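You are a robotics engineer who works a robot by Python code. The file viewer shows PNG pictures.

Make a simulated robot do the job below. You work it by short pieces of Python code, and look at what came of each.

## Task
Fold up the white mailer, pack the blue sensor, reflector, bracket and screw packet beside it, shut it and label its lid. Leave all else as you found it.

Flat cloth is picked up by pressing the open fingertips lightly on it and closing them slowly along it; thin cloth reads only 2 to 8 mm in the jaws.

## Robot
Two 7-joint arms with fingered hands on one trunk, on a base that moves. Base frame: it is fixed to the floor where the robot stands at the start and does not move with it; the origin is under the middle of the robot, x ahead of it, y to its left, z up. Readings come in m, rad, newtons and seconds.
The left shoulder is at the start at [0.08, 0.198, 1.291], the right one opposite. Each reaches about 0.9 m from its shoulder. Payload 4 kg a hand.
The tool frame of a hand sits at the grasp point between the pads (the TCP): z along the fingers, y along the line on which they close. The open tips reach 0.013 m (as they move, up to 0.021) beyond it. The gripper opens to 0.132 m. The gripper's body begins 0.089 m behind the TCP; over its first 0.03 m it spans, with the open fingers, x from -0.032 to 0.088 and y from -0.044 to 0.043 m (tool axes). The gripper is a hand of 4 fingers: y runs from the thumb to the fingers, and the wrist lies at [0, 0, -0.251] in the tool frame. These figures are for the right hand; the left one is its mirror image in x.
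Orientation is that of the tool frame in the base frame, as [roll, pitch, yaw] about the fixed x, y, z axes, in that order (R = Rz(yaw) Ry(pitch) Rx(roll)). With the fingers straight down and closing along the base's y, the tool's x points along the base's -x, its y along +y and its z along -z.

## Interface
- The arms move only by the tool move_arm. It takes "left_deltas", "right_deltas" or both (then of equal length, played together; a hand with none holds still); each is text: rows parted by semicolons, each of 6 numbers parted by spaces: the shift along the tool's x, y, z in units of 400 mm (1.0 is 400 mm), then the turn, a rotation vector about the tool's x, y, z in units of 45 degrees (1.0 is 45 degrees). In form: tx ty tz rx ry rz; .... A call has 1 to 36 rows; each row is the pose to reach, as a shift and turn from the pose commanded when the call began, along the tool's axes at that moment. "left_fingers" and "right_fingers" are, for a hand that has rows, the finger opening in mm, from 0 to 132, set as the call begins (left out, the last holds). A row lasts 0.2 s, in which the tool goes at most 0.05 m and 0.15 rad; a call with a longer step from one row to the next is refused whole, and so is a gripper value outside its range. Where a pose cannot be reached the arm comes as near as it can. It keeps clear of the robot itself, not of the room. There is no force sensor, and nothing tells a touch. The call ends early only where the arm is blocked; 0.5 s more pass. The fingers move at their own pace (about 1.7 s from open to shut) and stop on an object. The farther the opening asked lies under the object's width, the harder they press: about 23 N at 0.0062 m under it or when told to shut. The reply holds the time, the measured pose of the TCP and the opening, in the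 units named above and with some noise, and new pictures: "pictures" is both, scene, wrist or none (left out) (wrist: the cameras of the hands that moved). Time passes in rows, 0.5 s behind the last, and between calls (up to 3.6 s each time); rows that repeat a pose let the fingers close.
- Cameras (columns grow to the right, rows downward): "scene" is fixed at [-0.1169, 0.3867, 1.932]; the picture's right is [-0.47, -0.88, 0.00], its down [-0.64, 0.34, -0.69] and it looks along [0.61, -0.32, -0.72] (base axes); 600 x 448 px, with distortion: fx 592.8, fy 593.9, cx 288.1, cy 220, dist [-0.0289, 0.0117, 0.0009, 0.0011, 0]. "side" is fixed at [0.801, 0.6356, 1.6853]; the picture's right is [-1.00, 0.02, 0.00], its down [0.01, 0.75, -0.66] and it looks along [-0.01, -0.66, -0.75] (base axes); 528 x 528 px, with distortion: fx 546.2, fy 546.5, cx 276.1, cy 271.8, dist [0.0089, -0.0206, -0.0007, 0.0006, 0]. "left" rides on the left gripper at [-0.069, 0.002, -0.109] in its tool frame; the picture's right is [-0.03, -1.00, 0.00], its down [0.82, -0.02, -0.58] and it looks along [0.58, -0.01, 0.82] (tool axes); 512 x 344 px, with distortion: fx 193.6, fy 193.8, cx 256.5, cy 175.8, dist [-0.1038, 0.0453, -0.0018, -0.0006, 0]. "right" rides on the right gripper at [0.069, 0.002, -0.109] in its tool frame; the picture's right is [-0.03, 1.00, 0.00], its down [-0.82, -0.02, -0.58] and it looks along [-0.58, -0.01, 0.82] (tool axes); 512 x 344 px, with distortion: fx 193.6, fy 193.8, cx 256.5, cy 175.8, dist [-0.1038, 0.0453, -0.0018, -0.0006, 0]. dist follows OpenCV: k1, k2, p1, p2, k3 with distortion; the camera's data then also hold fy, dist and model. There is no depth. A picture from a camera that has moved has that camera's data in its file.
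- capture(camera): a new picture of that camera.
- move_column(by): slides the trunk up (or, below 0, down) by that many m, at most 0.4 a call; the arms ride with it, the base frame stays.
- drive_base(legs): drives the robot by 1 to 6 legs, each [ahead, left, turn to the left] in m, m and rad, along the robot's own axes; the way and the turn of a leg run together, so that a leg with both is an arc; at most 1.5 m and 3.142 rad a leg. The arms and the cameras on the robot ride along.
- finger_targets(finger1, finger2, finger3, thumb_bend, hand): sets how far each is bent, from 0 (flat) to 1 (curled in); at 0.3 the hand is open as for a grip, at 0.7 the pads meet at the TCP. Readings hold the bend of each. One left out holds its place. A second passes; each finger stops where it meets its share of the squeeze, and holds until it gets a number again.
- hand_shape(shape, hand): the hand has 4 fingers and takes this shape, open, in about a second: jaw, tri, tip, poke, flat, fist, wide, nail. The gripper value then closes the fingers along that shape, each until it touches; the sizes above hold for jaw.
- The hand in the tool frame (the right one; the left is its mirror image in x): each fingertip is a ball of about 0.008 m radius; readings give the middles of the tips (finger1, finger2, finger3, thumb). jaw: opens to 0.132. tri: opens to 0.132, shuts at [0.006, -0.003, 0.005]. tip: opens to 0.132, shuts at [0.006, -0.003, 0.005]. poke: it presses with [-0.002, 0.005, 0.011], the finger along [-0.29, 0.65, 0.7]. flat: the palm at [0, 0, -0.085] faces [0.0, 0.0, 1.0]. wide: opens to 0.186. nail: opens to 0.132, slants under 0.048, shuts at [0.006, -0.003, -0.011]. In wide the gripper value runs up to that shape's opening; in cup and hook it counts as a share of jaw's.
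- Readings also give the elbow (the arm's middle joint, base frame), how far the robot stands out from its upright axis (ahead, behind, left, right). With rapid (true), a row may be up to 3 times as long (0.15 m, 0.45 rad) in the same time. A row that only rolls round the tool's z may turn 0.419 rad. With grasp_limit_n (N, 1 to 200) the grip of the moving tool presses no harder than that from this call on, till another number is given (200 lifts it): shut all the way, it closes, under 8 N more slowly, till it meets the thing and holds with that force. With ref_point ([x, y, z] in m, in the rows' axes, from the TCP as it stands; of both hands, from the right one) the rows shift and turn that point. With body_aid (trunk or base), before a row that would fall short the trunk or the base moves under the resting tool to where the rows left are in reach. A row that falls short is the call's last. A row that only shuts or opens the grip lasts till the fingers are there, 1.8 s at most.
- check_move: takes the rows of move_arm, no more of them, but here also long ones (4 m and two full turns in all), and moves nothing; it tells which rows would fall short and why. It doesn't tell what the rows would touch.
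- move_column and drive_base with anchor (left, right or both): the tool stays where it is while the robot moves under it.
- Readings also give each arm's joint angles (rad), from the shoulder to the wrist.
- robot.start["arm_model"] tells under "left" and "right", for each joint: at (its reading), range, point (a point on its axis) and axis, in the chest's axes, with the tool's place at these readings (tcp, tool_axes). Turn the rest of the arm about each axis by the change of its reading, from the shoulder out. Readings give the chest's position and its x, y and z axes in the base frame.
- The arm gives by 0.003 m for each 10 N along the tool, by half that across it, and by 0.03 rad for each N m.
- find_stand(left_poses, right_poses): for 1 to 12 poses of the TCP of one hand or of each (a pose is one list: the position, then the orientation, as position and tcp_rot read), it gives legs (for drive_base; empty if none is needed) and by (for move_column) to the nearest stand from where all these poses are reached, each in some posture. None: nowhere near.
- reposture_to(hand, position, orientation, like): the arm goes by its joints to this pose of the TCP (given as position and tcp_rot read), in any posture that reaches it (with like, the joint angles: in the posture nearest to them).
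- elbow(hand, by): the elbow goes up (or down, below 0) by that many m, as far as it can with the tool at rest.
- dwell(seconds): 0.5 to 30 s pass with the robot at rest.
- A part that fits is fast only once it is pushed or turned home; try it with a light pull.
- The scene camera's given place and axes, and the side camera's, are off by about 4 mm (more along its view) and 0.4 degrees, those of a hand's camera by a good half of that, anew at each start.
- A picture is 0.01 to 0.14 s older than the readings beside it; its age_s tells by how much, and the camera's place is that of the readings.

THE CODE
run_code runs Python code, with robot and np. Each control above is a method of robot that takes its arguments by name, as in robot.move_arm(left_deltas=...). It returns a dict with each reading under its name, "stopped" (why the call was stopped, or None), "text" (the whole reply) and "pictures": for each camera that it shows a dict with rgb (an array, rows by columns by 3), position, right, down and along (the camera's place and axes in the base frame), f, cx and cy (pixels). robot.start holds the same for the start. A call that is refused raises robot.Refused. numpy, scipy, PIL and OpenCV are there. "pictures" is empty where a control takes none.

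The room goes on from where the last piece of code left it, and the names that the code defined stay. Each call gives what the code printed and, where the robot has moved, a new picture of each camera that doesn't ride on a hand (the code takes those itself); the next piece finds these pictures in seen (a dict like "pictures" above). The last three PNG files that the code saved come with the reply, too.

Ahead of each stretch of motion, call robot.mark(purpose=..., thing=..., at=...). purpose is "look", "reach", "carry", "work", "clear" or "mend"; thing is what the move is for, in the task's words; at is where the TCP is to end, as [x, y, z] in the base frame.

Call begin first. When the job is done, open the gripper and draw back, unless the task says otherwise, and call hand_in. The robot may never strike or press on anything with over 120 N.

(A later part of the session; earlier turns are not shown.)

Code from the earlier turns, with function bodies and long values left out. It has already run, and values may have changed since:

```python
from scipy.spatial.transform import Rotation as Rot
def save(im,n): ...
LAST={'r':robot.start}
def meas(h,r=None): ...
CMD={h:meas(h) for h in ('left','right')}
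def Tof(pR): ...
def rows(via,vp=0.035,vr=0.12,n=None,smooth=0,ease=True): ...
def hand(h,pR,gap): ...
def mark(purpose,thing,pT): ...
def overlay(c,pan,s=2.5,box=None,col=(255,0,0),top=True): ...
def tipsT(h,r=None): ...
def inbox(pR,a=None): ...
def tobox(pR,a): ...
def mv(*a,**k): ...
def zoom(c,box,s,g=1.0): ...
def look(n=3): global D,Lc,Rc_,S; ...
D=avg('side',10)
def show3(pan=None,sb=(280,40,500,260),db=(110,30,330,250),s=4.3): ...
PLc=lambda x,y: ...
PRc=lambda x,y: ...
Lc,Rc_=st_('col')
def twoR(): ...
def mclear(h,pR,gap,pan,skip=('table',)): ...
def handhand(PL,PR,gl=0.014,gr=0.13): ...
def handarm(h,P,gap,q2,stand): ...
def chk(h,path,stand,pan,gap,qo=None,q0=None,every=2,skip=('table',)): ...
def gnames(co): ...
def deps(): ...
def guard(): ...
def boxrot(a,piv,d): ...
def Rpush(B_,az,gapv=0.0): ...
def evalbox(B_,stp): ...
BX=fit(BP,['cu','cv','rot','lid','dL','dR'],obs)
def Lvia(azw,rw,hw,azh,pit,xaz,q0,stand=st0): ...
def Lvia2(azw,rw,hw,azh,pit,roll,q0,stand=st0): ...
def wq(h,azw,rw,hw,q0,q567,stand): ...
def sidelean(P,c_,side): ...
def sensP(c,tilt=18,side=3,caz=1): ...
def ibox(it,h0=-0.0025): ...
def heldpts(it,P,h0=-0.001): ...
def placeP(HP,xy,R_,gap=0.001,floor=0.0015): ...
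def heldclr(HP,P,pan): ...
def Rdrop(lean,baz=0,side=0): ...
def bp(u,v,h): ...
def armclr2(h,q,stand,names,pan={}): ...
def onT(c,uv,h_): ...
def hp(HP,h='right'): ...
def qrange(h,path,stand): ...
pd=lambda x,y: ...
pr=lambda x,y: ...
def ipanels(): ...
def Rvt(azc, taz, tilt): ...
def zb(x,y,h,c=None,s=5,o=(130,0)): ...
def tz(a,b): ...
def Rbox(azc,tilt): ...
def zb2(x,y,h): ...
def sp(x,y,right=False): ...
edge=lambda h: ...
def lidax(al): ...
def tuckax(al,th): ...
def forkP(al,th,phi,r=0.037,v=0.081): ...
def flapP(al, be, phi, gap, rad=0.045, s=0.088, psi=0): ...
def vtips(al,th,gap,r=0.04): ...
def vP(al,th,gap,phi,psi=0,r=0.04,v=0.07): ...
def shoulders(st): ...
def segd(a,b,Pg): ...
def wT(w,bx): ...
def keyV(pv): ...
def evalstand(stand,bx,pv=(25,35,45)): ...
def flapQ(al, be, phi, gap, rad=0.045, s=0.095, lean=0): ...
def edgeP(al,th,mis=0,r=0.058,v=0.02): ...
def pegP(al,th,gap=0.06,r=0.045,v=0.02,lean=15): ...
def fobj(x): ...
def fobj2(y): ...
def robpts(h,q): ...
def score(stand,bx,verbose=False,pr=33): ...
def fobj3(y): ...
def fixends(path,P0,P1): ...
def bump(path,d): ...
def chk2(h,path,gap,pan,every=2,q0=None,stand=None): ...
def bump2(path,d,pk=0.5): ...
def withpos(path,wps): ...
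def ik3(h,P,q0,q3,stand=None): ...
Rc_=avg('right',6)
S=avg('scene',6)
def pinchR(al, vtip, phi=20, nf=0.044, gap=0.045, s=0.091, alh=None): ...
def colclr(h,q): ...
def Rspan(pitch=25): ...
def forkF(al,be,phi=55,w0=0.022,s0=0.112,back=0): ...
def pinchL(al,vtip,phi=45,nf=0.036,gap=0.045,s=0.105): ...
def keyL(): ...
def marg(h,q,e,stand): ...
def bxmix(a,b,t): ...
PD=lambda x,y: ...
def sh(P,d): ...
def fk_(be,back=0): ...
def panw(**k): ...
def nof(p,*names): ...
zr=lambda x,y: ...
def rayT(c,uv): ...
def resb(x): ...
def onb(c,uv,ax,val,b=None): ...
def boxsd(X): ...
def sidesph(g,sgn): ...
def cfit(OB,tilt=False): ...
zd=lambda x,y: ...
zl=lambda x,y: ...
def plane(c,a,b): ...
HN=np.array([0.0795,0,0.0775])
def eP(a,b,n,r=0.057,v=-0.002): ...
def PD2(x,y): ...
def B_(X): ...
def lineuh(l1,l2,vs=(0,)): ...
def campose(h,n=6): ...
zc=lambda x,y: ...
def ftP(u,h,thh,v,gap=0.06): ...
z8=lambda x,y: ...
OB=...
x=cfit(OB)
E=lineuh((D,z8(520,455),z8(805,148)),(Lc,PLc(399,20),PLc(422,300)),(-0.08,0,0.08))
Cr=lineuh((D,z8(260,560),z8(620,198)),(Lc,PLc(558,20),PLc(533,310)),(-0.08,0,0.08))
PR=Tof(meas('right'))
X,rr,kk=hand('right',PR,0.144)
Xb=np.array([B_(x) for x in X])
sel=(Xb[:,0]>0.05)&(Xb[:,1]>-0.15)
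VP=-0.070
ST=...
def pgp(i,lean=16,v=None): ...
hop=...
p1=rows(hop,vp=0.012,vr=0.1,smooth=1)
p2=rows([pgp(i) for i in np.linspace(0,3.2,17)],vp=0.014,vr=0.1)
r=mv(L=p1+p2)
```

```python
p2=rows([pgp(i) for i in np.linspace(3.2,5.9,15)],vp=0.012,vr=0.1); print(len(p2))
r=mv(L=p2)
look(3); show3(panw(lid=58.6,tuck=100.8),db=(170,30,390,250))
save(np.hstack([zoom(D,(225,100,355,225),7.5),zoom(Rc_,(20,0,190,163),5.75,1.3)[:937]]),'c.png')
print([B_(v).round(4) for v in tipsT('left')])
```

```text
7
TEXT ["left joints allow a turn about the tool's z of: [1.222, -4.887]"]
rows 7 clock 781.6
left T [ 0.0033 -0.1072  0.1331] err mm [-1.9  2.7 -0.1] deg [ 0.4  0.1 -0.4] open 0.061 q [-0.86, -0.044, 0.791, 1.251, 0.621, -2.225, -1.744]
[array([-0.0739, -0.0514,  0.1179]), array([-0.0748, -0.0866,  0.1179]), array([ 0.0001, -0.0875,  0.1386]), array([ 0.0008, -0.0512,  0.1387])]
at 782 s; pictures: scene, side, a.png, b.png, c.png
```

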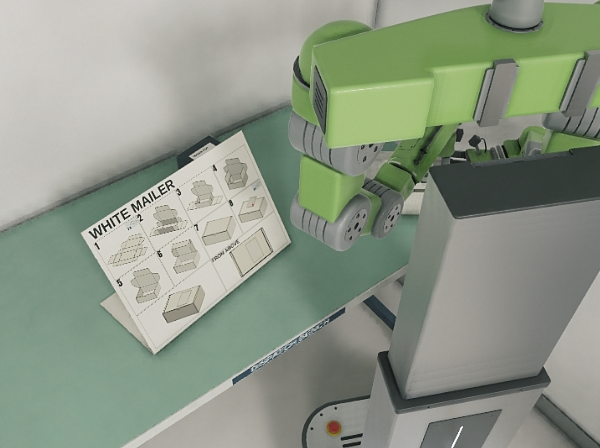

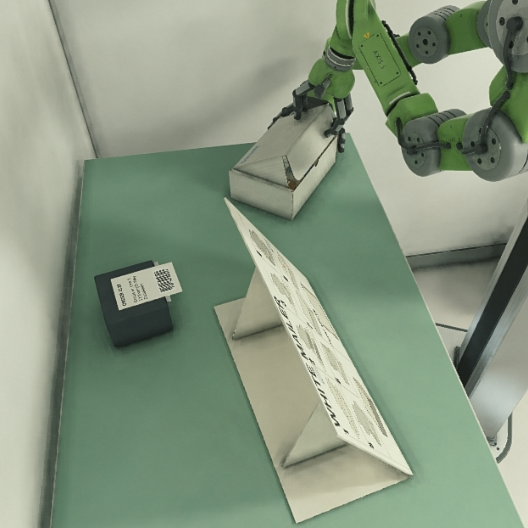

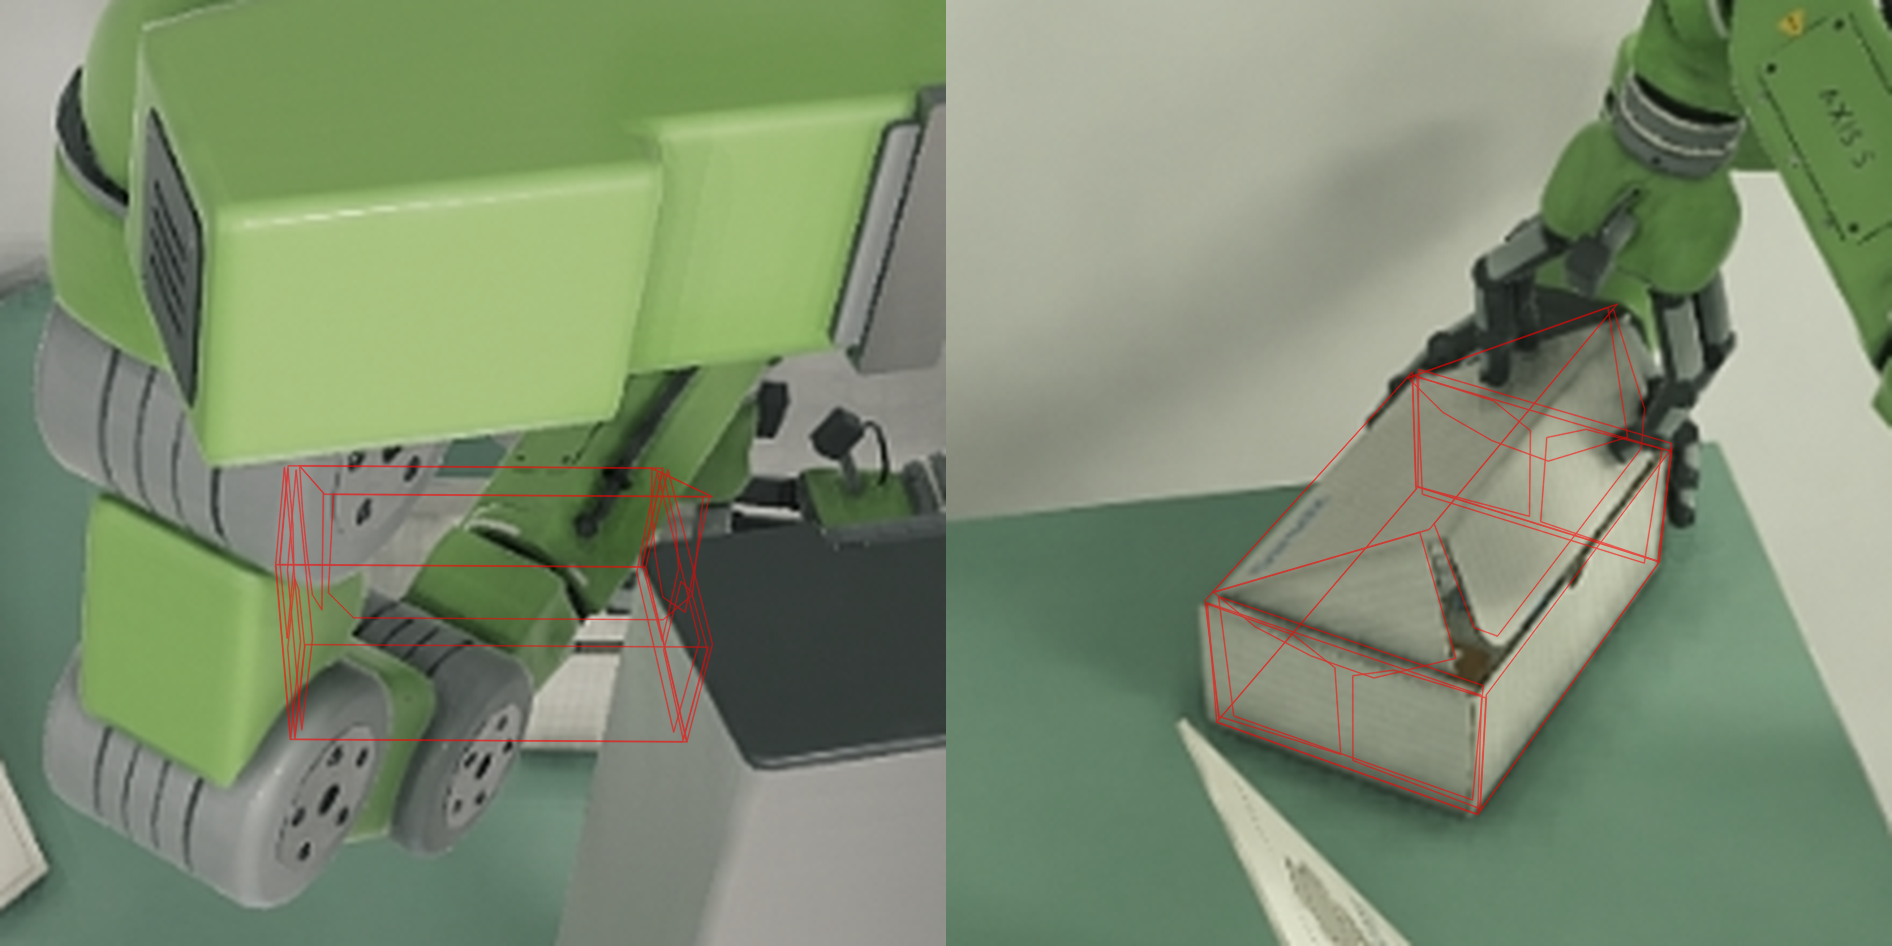

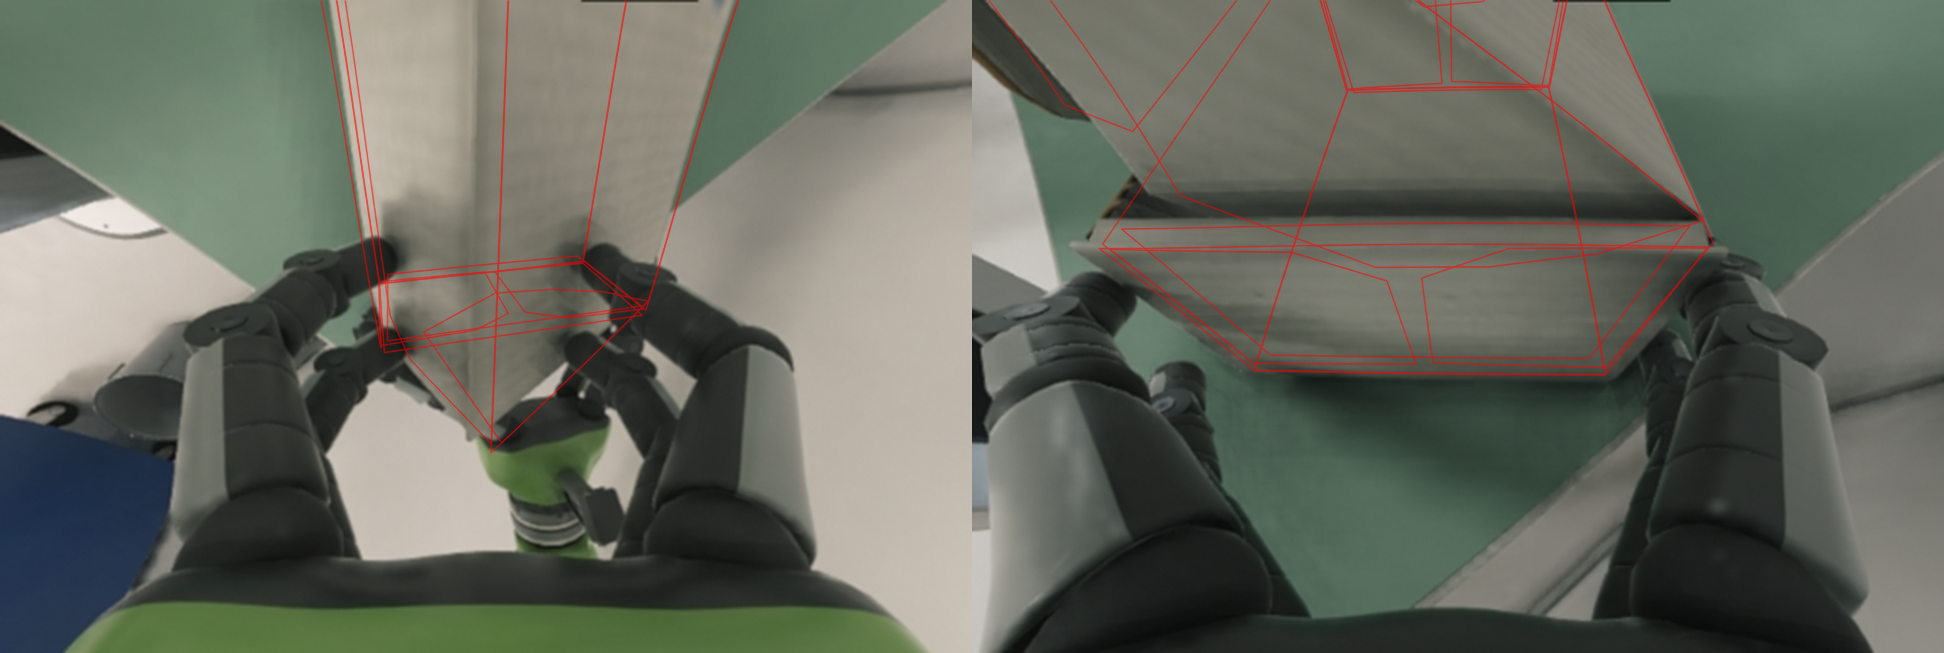

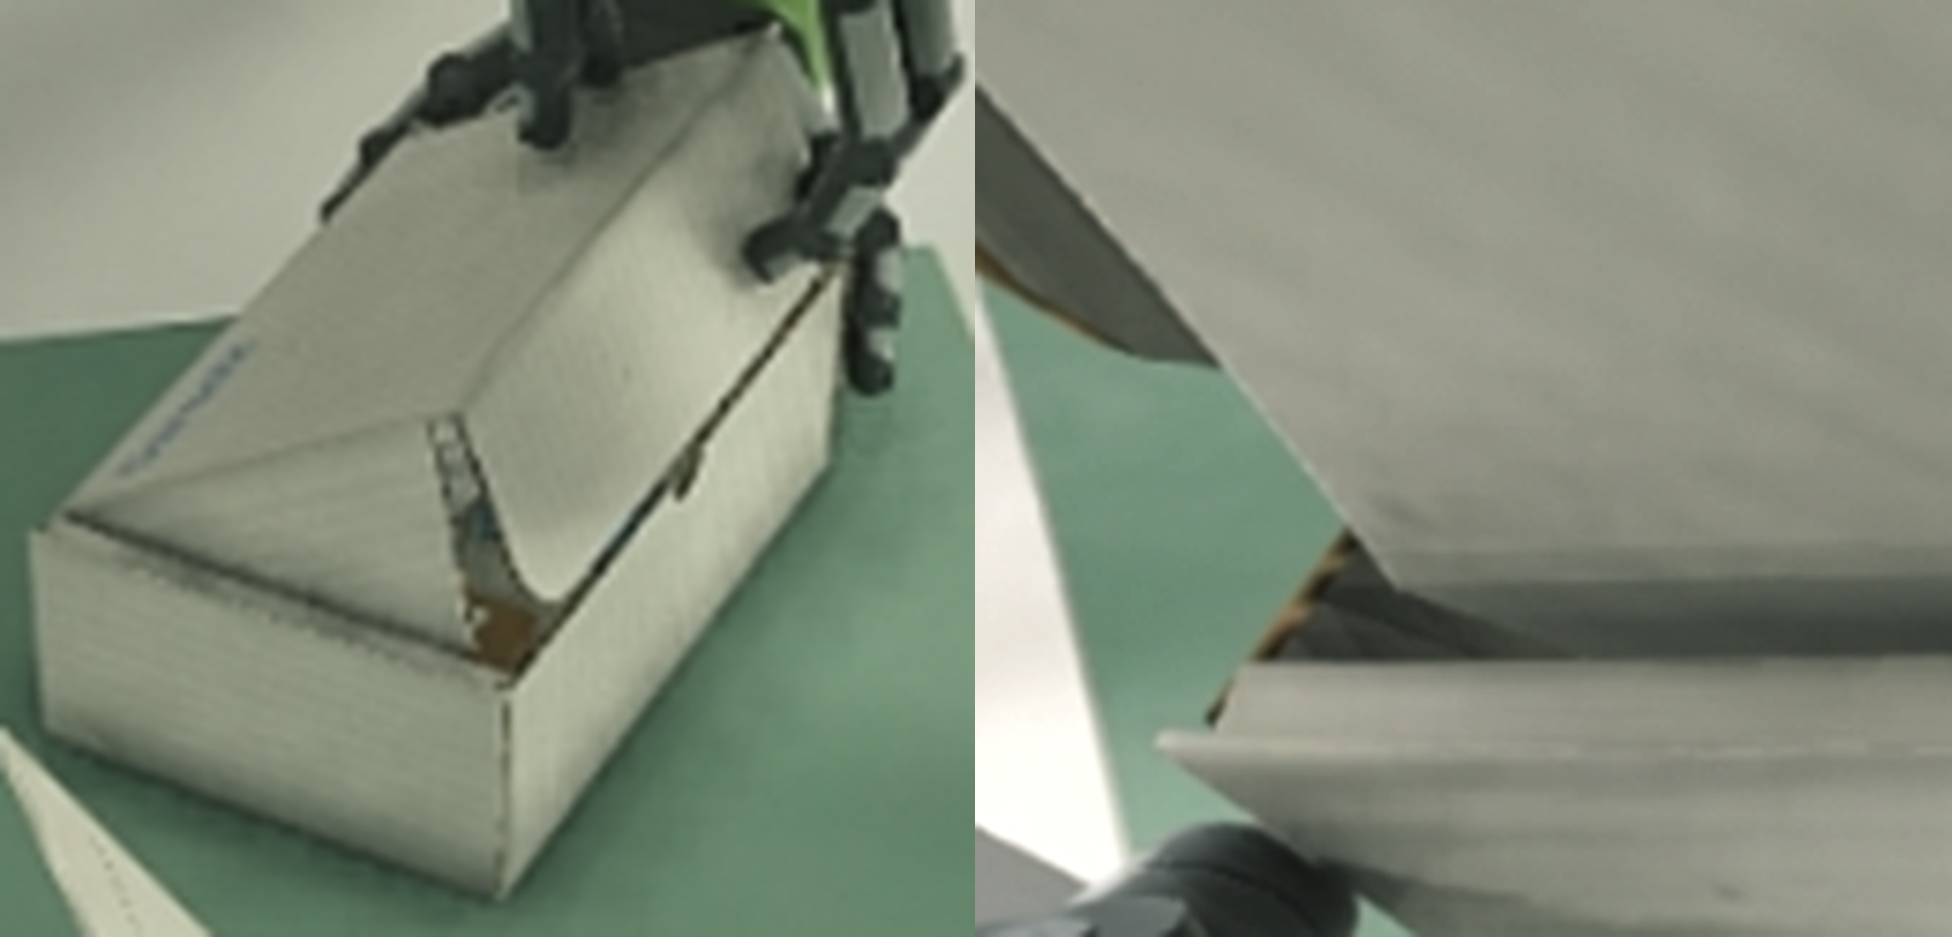

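```python
look(5)
save(np.hstack([zoom(Lc,(150,0,240,200),8),zoom(D,(270,130,350,210),12)[:960].repeat(1,0).__array__().copy().__class__((0,)) if False else np.pad(zoom(D,(270,130,350,210),12),((0,640),(0,0),(0,0)))]),'a.png')
save(np.hstack([zoom(S,(400,170,440,220),18),zoom(Rc_,(0,0,150,150),6)]),'b.png')
```

```text
at 782 s; pictures: a.png, b.png
```

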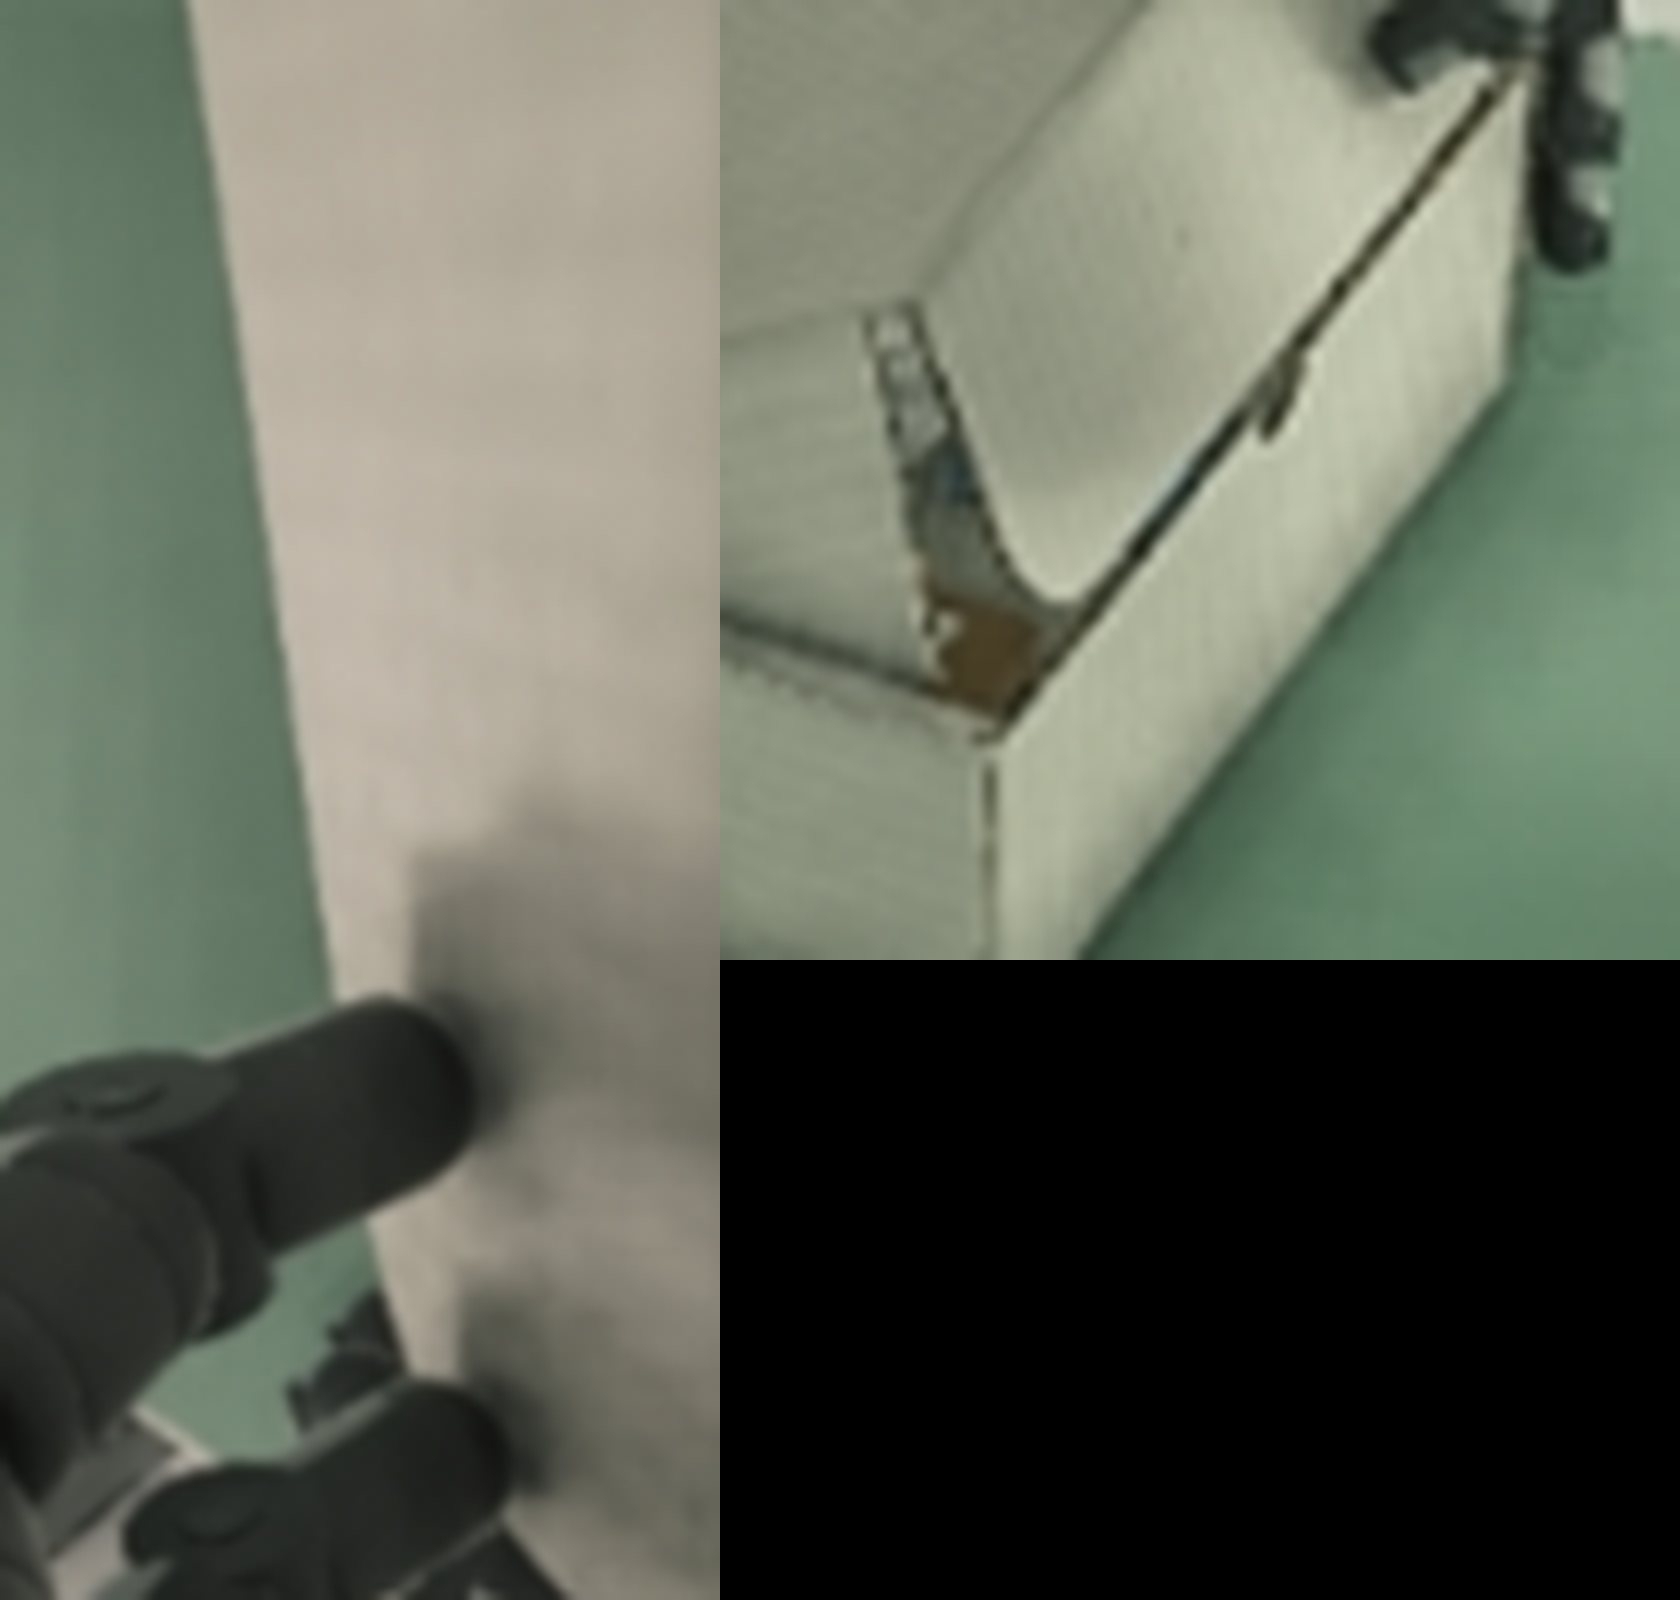

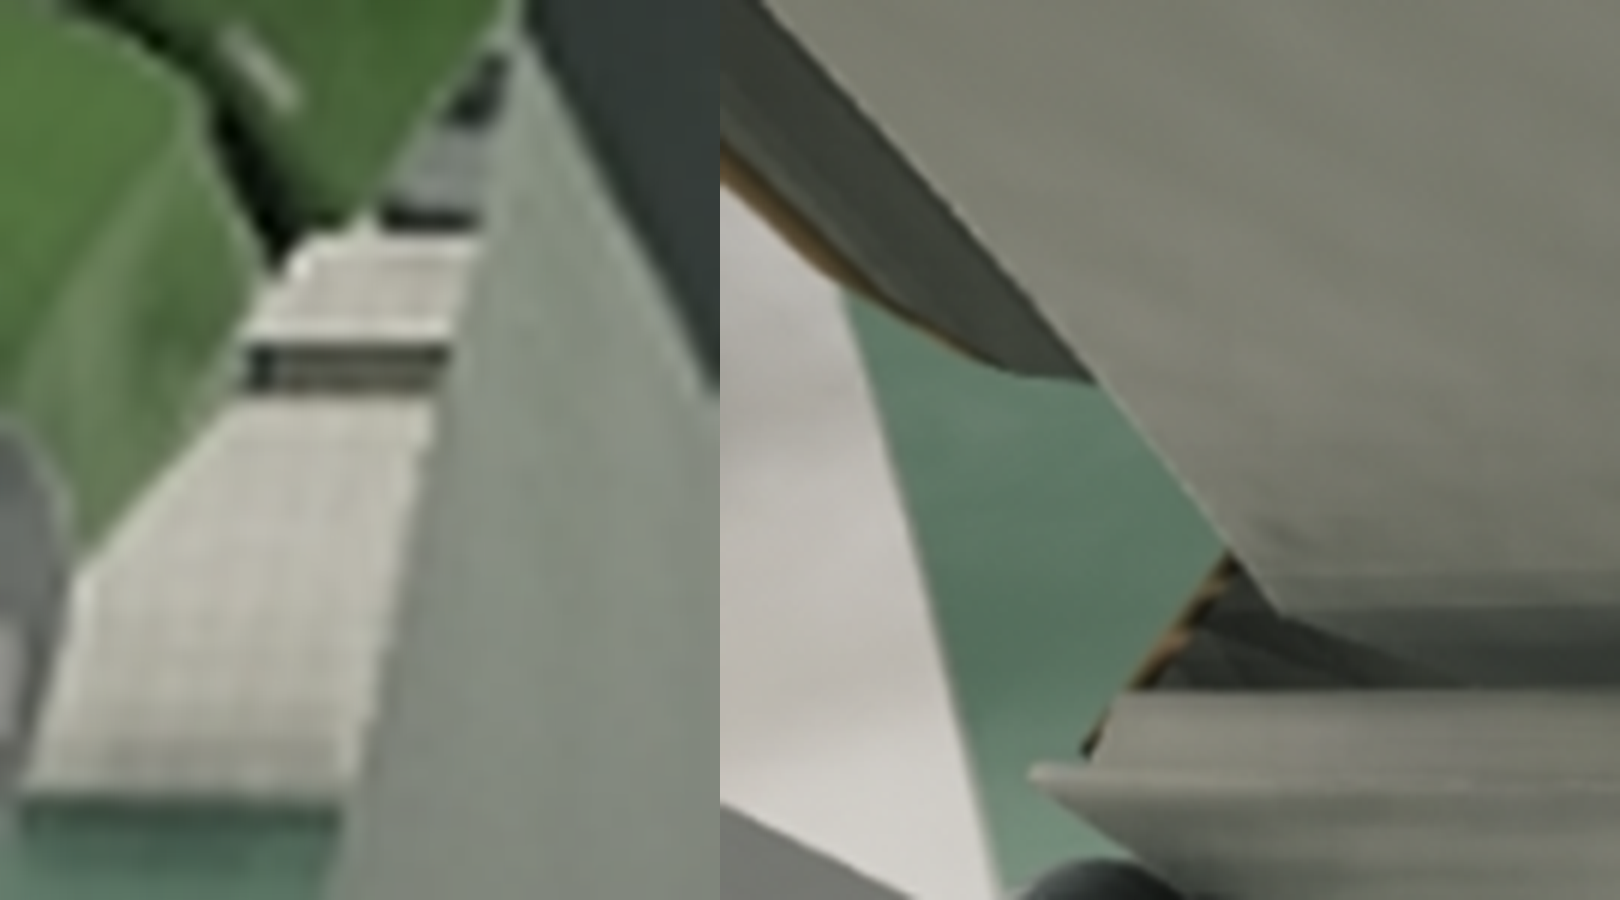

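```python
b0=tobox(Tof(CMD['left']),BX)
def rotH(b,deg,lean=None):
    # turn a box-frame pose about the lid hinge (closing sense); the front tip follows, the hand leans by 'lean'
    lean=deg if lean is None else lean
    y=b[1][:,1]*np.sign(b[1][0,1]); ft=b[0]-y*0.038+b[1][:,2]*0.005
    Rh=Rot.from_rotvec([0,-np.radians(deg),0]).as_matrix(); Rl=Rot.from_rotvec([0,-np.radians(lean),0]).as_matrix()
    ft2=Rh@(ft-HN)+HN; return ft2+Rl@(b[0]-ft),Rl@b[1]
b1=(b0[0]+np.array([0.0058,0,-0.0022]),b0[1]); b2=rotH(b1,1.0,1.0)
print(b0[0],b2[0],rotH(b1,8)[0])
r=mv(L=rows([inbox(b0),inbox(b2)],n=3))
look(4)
def tuckview():
    save(np.hstack([zoom(Lc,(140,0,260,200),4.8),zoom(D,(270,130,350,210),12)]),'a.png')
    save(np.hstack([zoom(S,(400,170,440,220),18),zoom(Rc_,(0,0,150,150),6)]),'b.png')
    save(zoom(D,(220,90,360,225),8),'c.png')
tuckview()
```

```text
[-0.035  -0.07    0.1332] [-0.0301 -0.07    0.1291] [-0.0356 -0.07    0.1154]
TEXT ["left joints allow a turn about the tool's z of: [1.222, -4.887]"]
rows 3 clock 782.7
left T [ 0.007  -0.1109  0.1283] err mm [-2.   2.1 -0.8] deg [ 0.7  0.2 -0.1] open 0.0595 q [-0.86, -0.045, 0.801, 1.222, 0.579, -2.178, -1.77]
at 783 s; pictures: scene, side, a.png, b.png, c.png
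```

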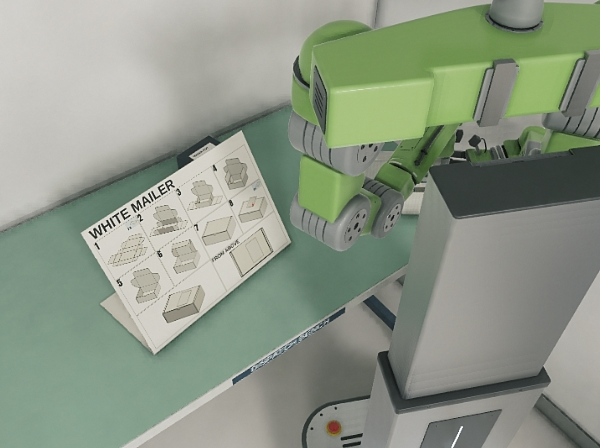

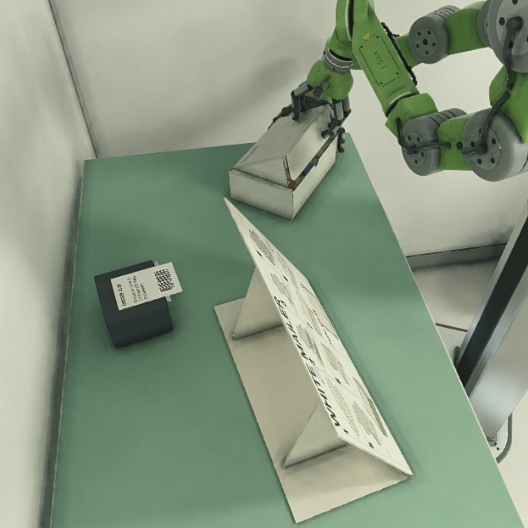

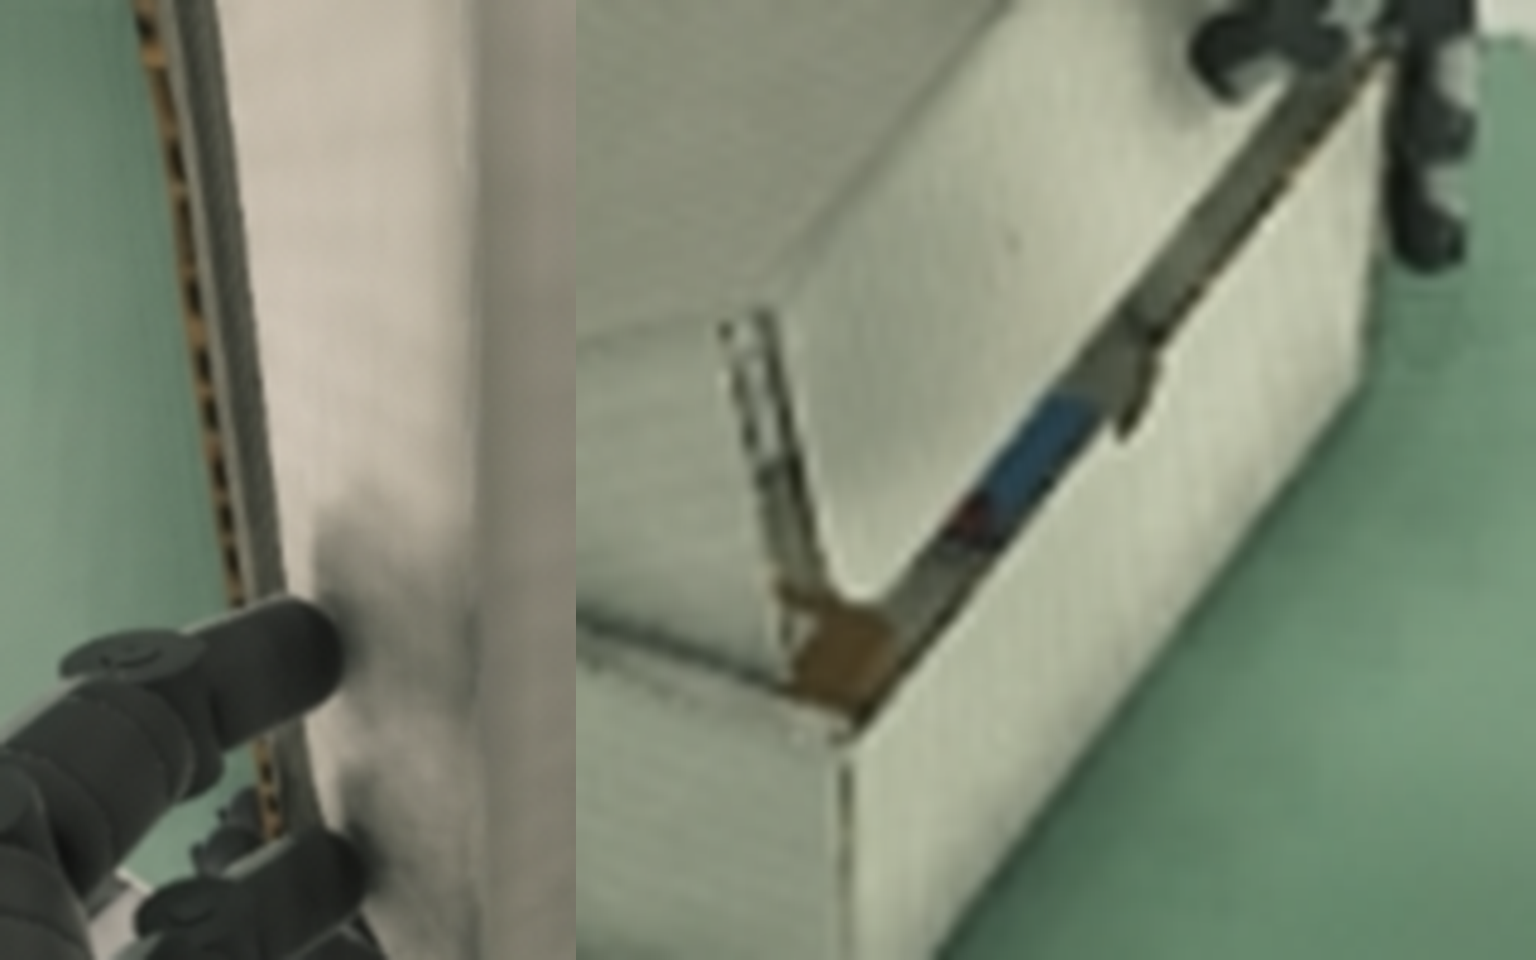

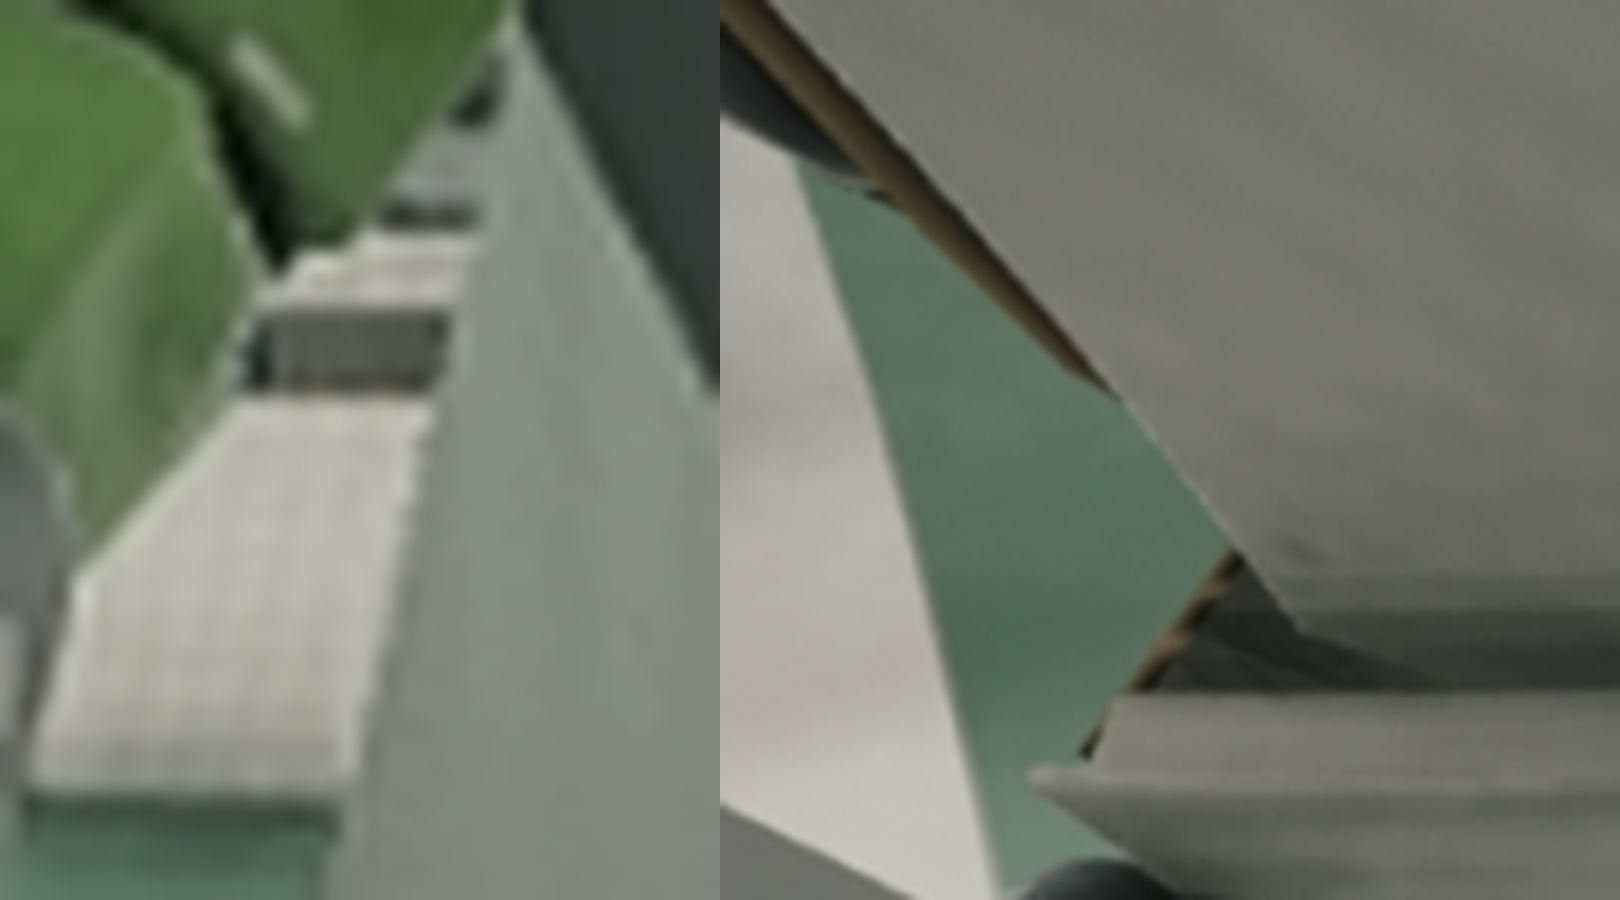

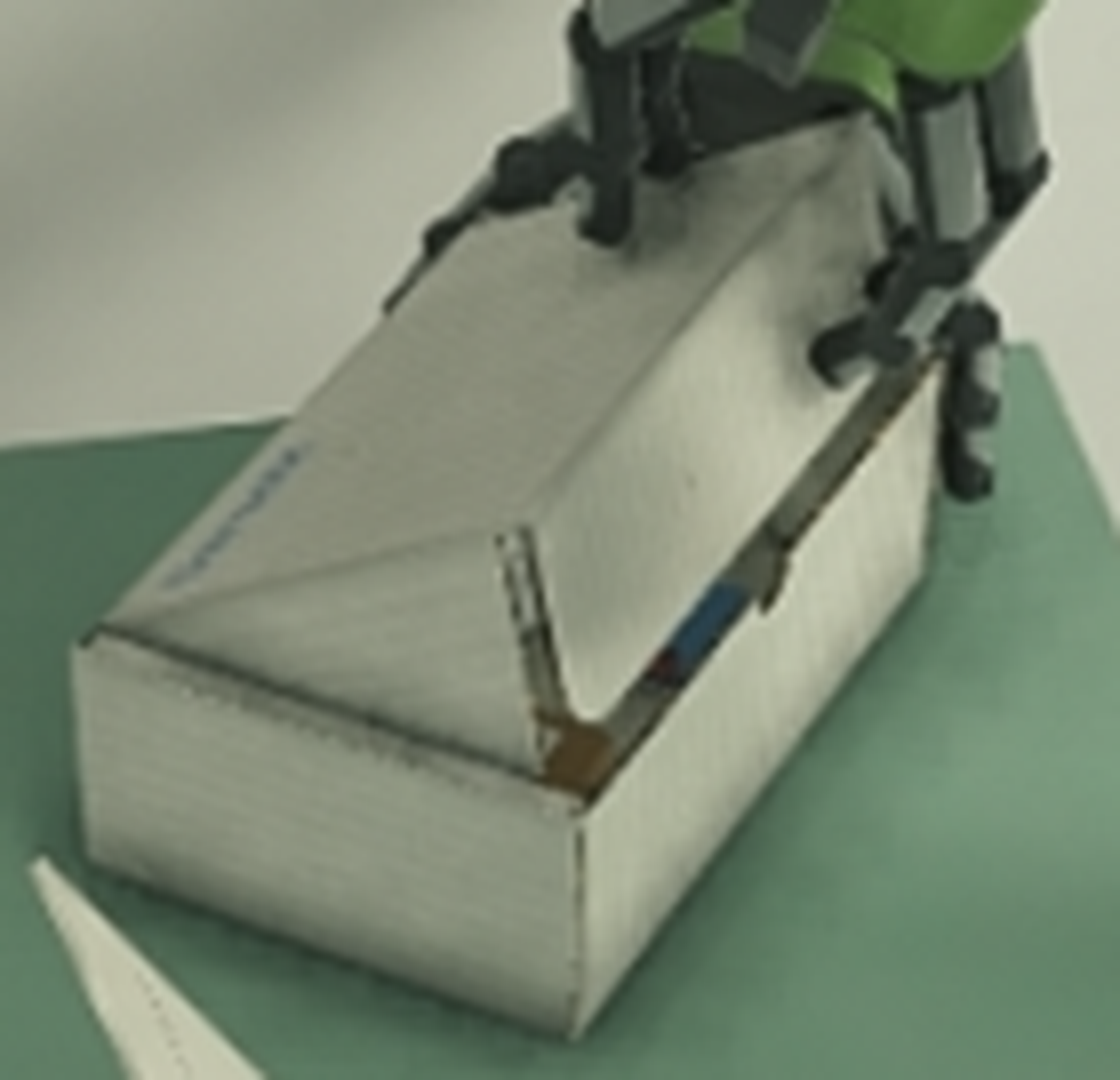

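```python
b0=tobox(Tof(CMD['left']),BX)
via=[b0]+[(lambda b,t:(b[0]+np.array([-0.002*t,0,0]),b[1]))(rotH(b0,8.5*t,7.5*t),t) for t in np.linspace(0,1,6)[1:]]
path=rows([inbox(p) for p in via],vp=0.008,vr=0.06); print(len(path))
print(handhand(path[-1],Tof(CMD['right']),0.06,0.16))
qs=chk2('left',path,0.06,nof(panw(lid=70,tuck=103),'lid','tuck'),every=2)
mark('work','white mailer: lid and tuck flap',path[-1][0])
r=mv(L=path)
look(4); tuckview(); print([B_(v).round(4) for v in tipsT('left')])
```

```text
4
0.027
0 [ 0.008 -0.112  0.126] e0.000 [-0.9, -0.1, 0.8, 1.3, 0.5, -2.1, -1.8] d0.46 col0.18 {} (0.014, 'dR/tip') {}
2 [ 0.003 -0.108  0.114] e0.000 [-0.9, -0.1, 0.7, 1.4, 0.4, -2.0, -1.8] d0.45 col0.18 {} (0.009, 'F/tip') {}
3 [ 0.003 -0.108  0.112] e0.000 [-0.9, -0.1, 0.7, 1.4, 0.4, -2.0, -1.8] d0.45 col0.18 {} (0.006, 'F/tip') {}
TEXT ["left joints allow a turn about the tool's z of: [1.222, -4.887]"]
rows 4 clock 784.0
left T [ 0.001  -0.1061  0.1117] err mm [-1.8  1.8 -0.1] deg [ 0.5 -0.2 -0.4] open 0.0606 q [-0.922, -0.143, 0.737, 1.356, 0.374, -1.986, -1.829]
[array([-0.0733, -0.0509,  0.0907]), array([-0.0738, -0.0876,  0.0895]), array([-0.0037, -0.0882,  0.1228]), array([-0.003 , -0.0519,  0.1232])]
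at 784 s; pictures: scene, side, a.png, b.png, c.png
```

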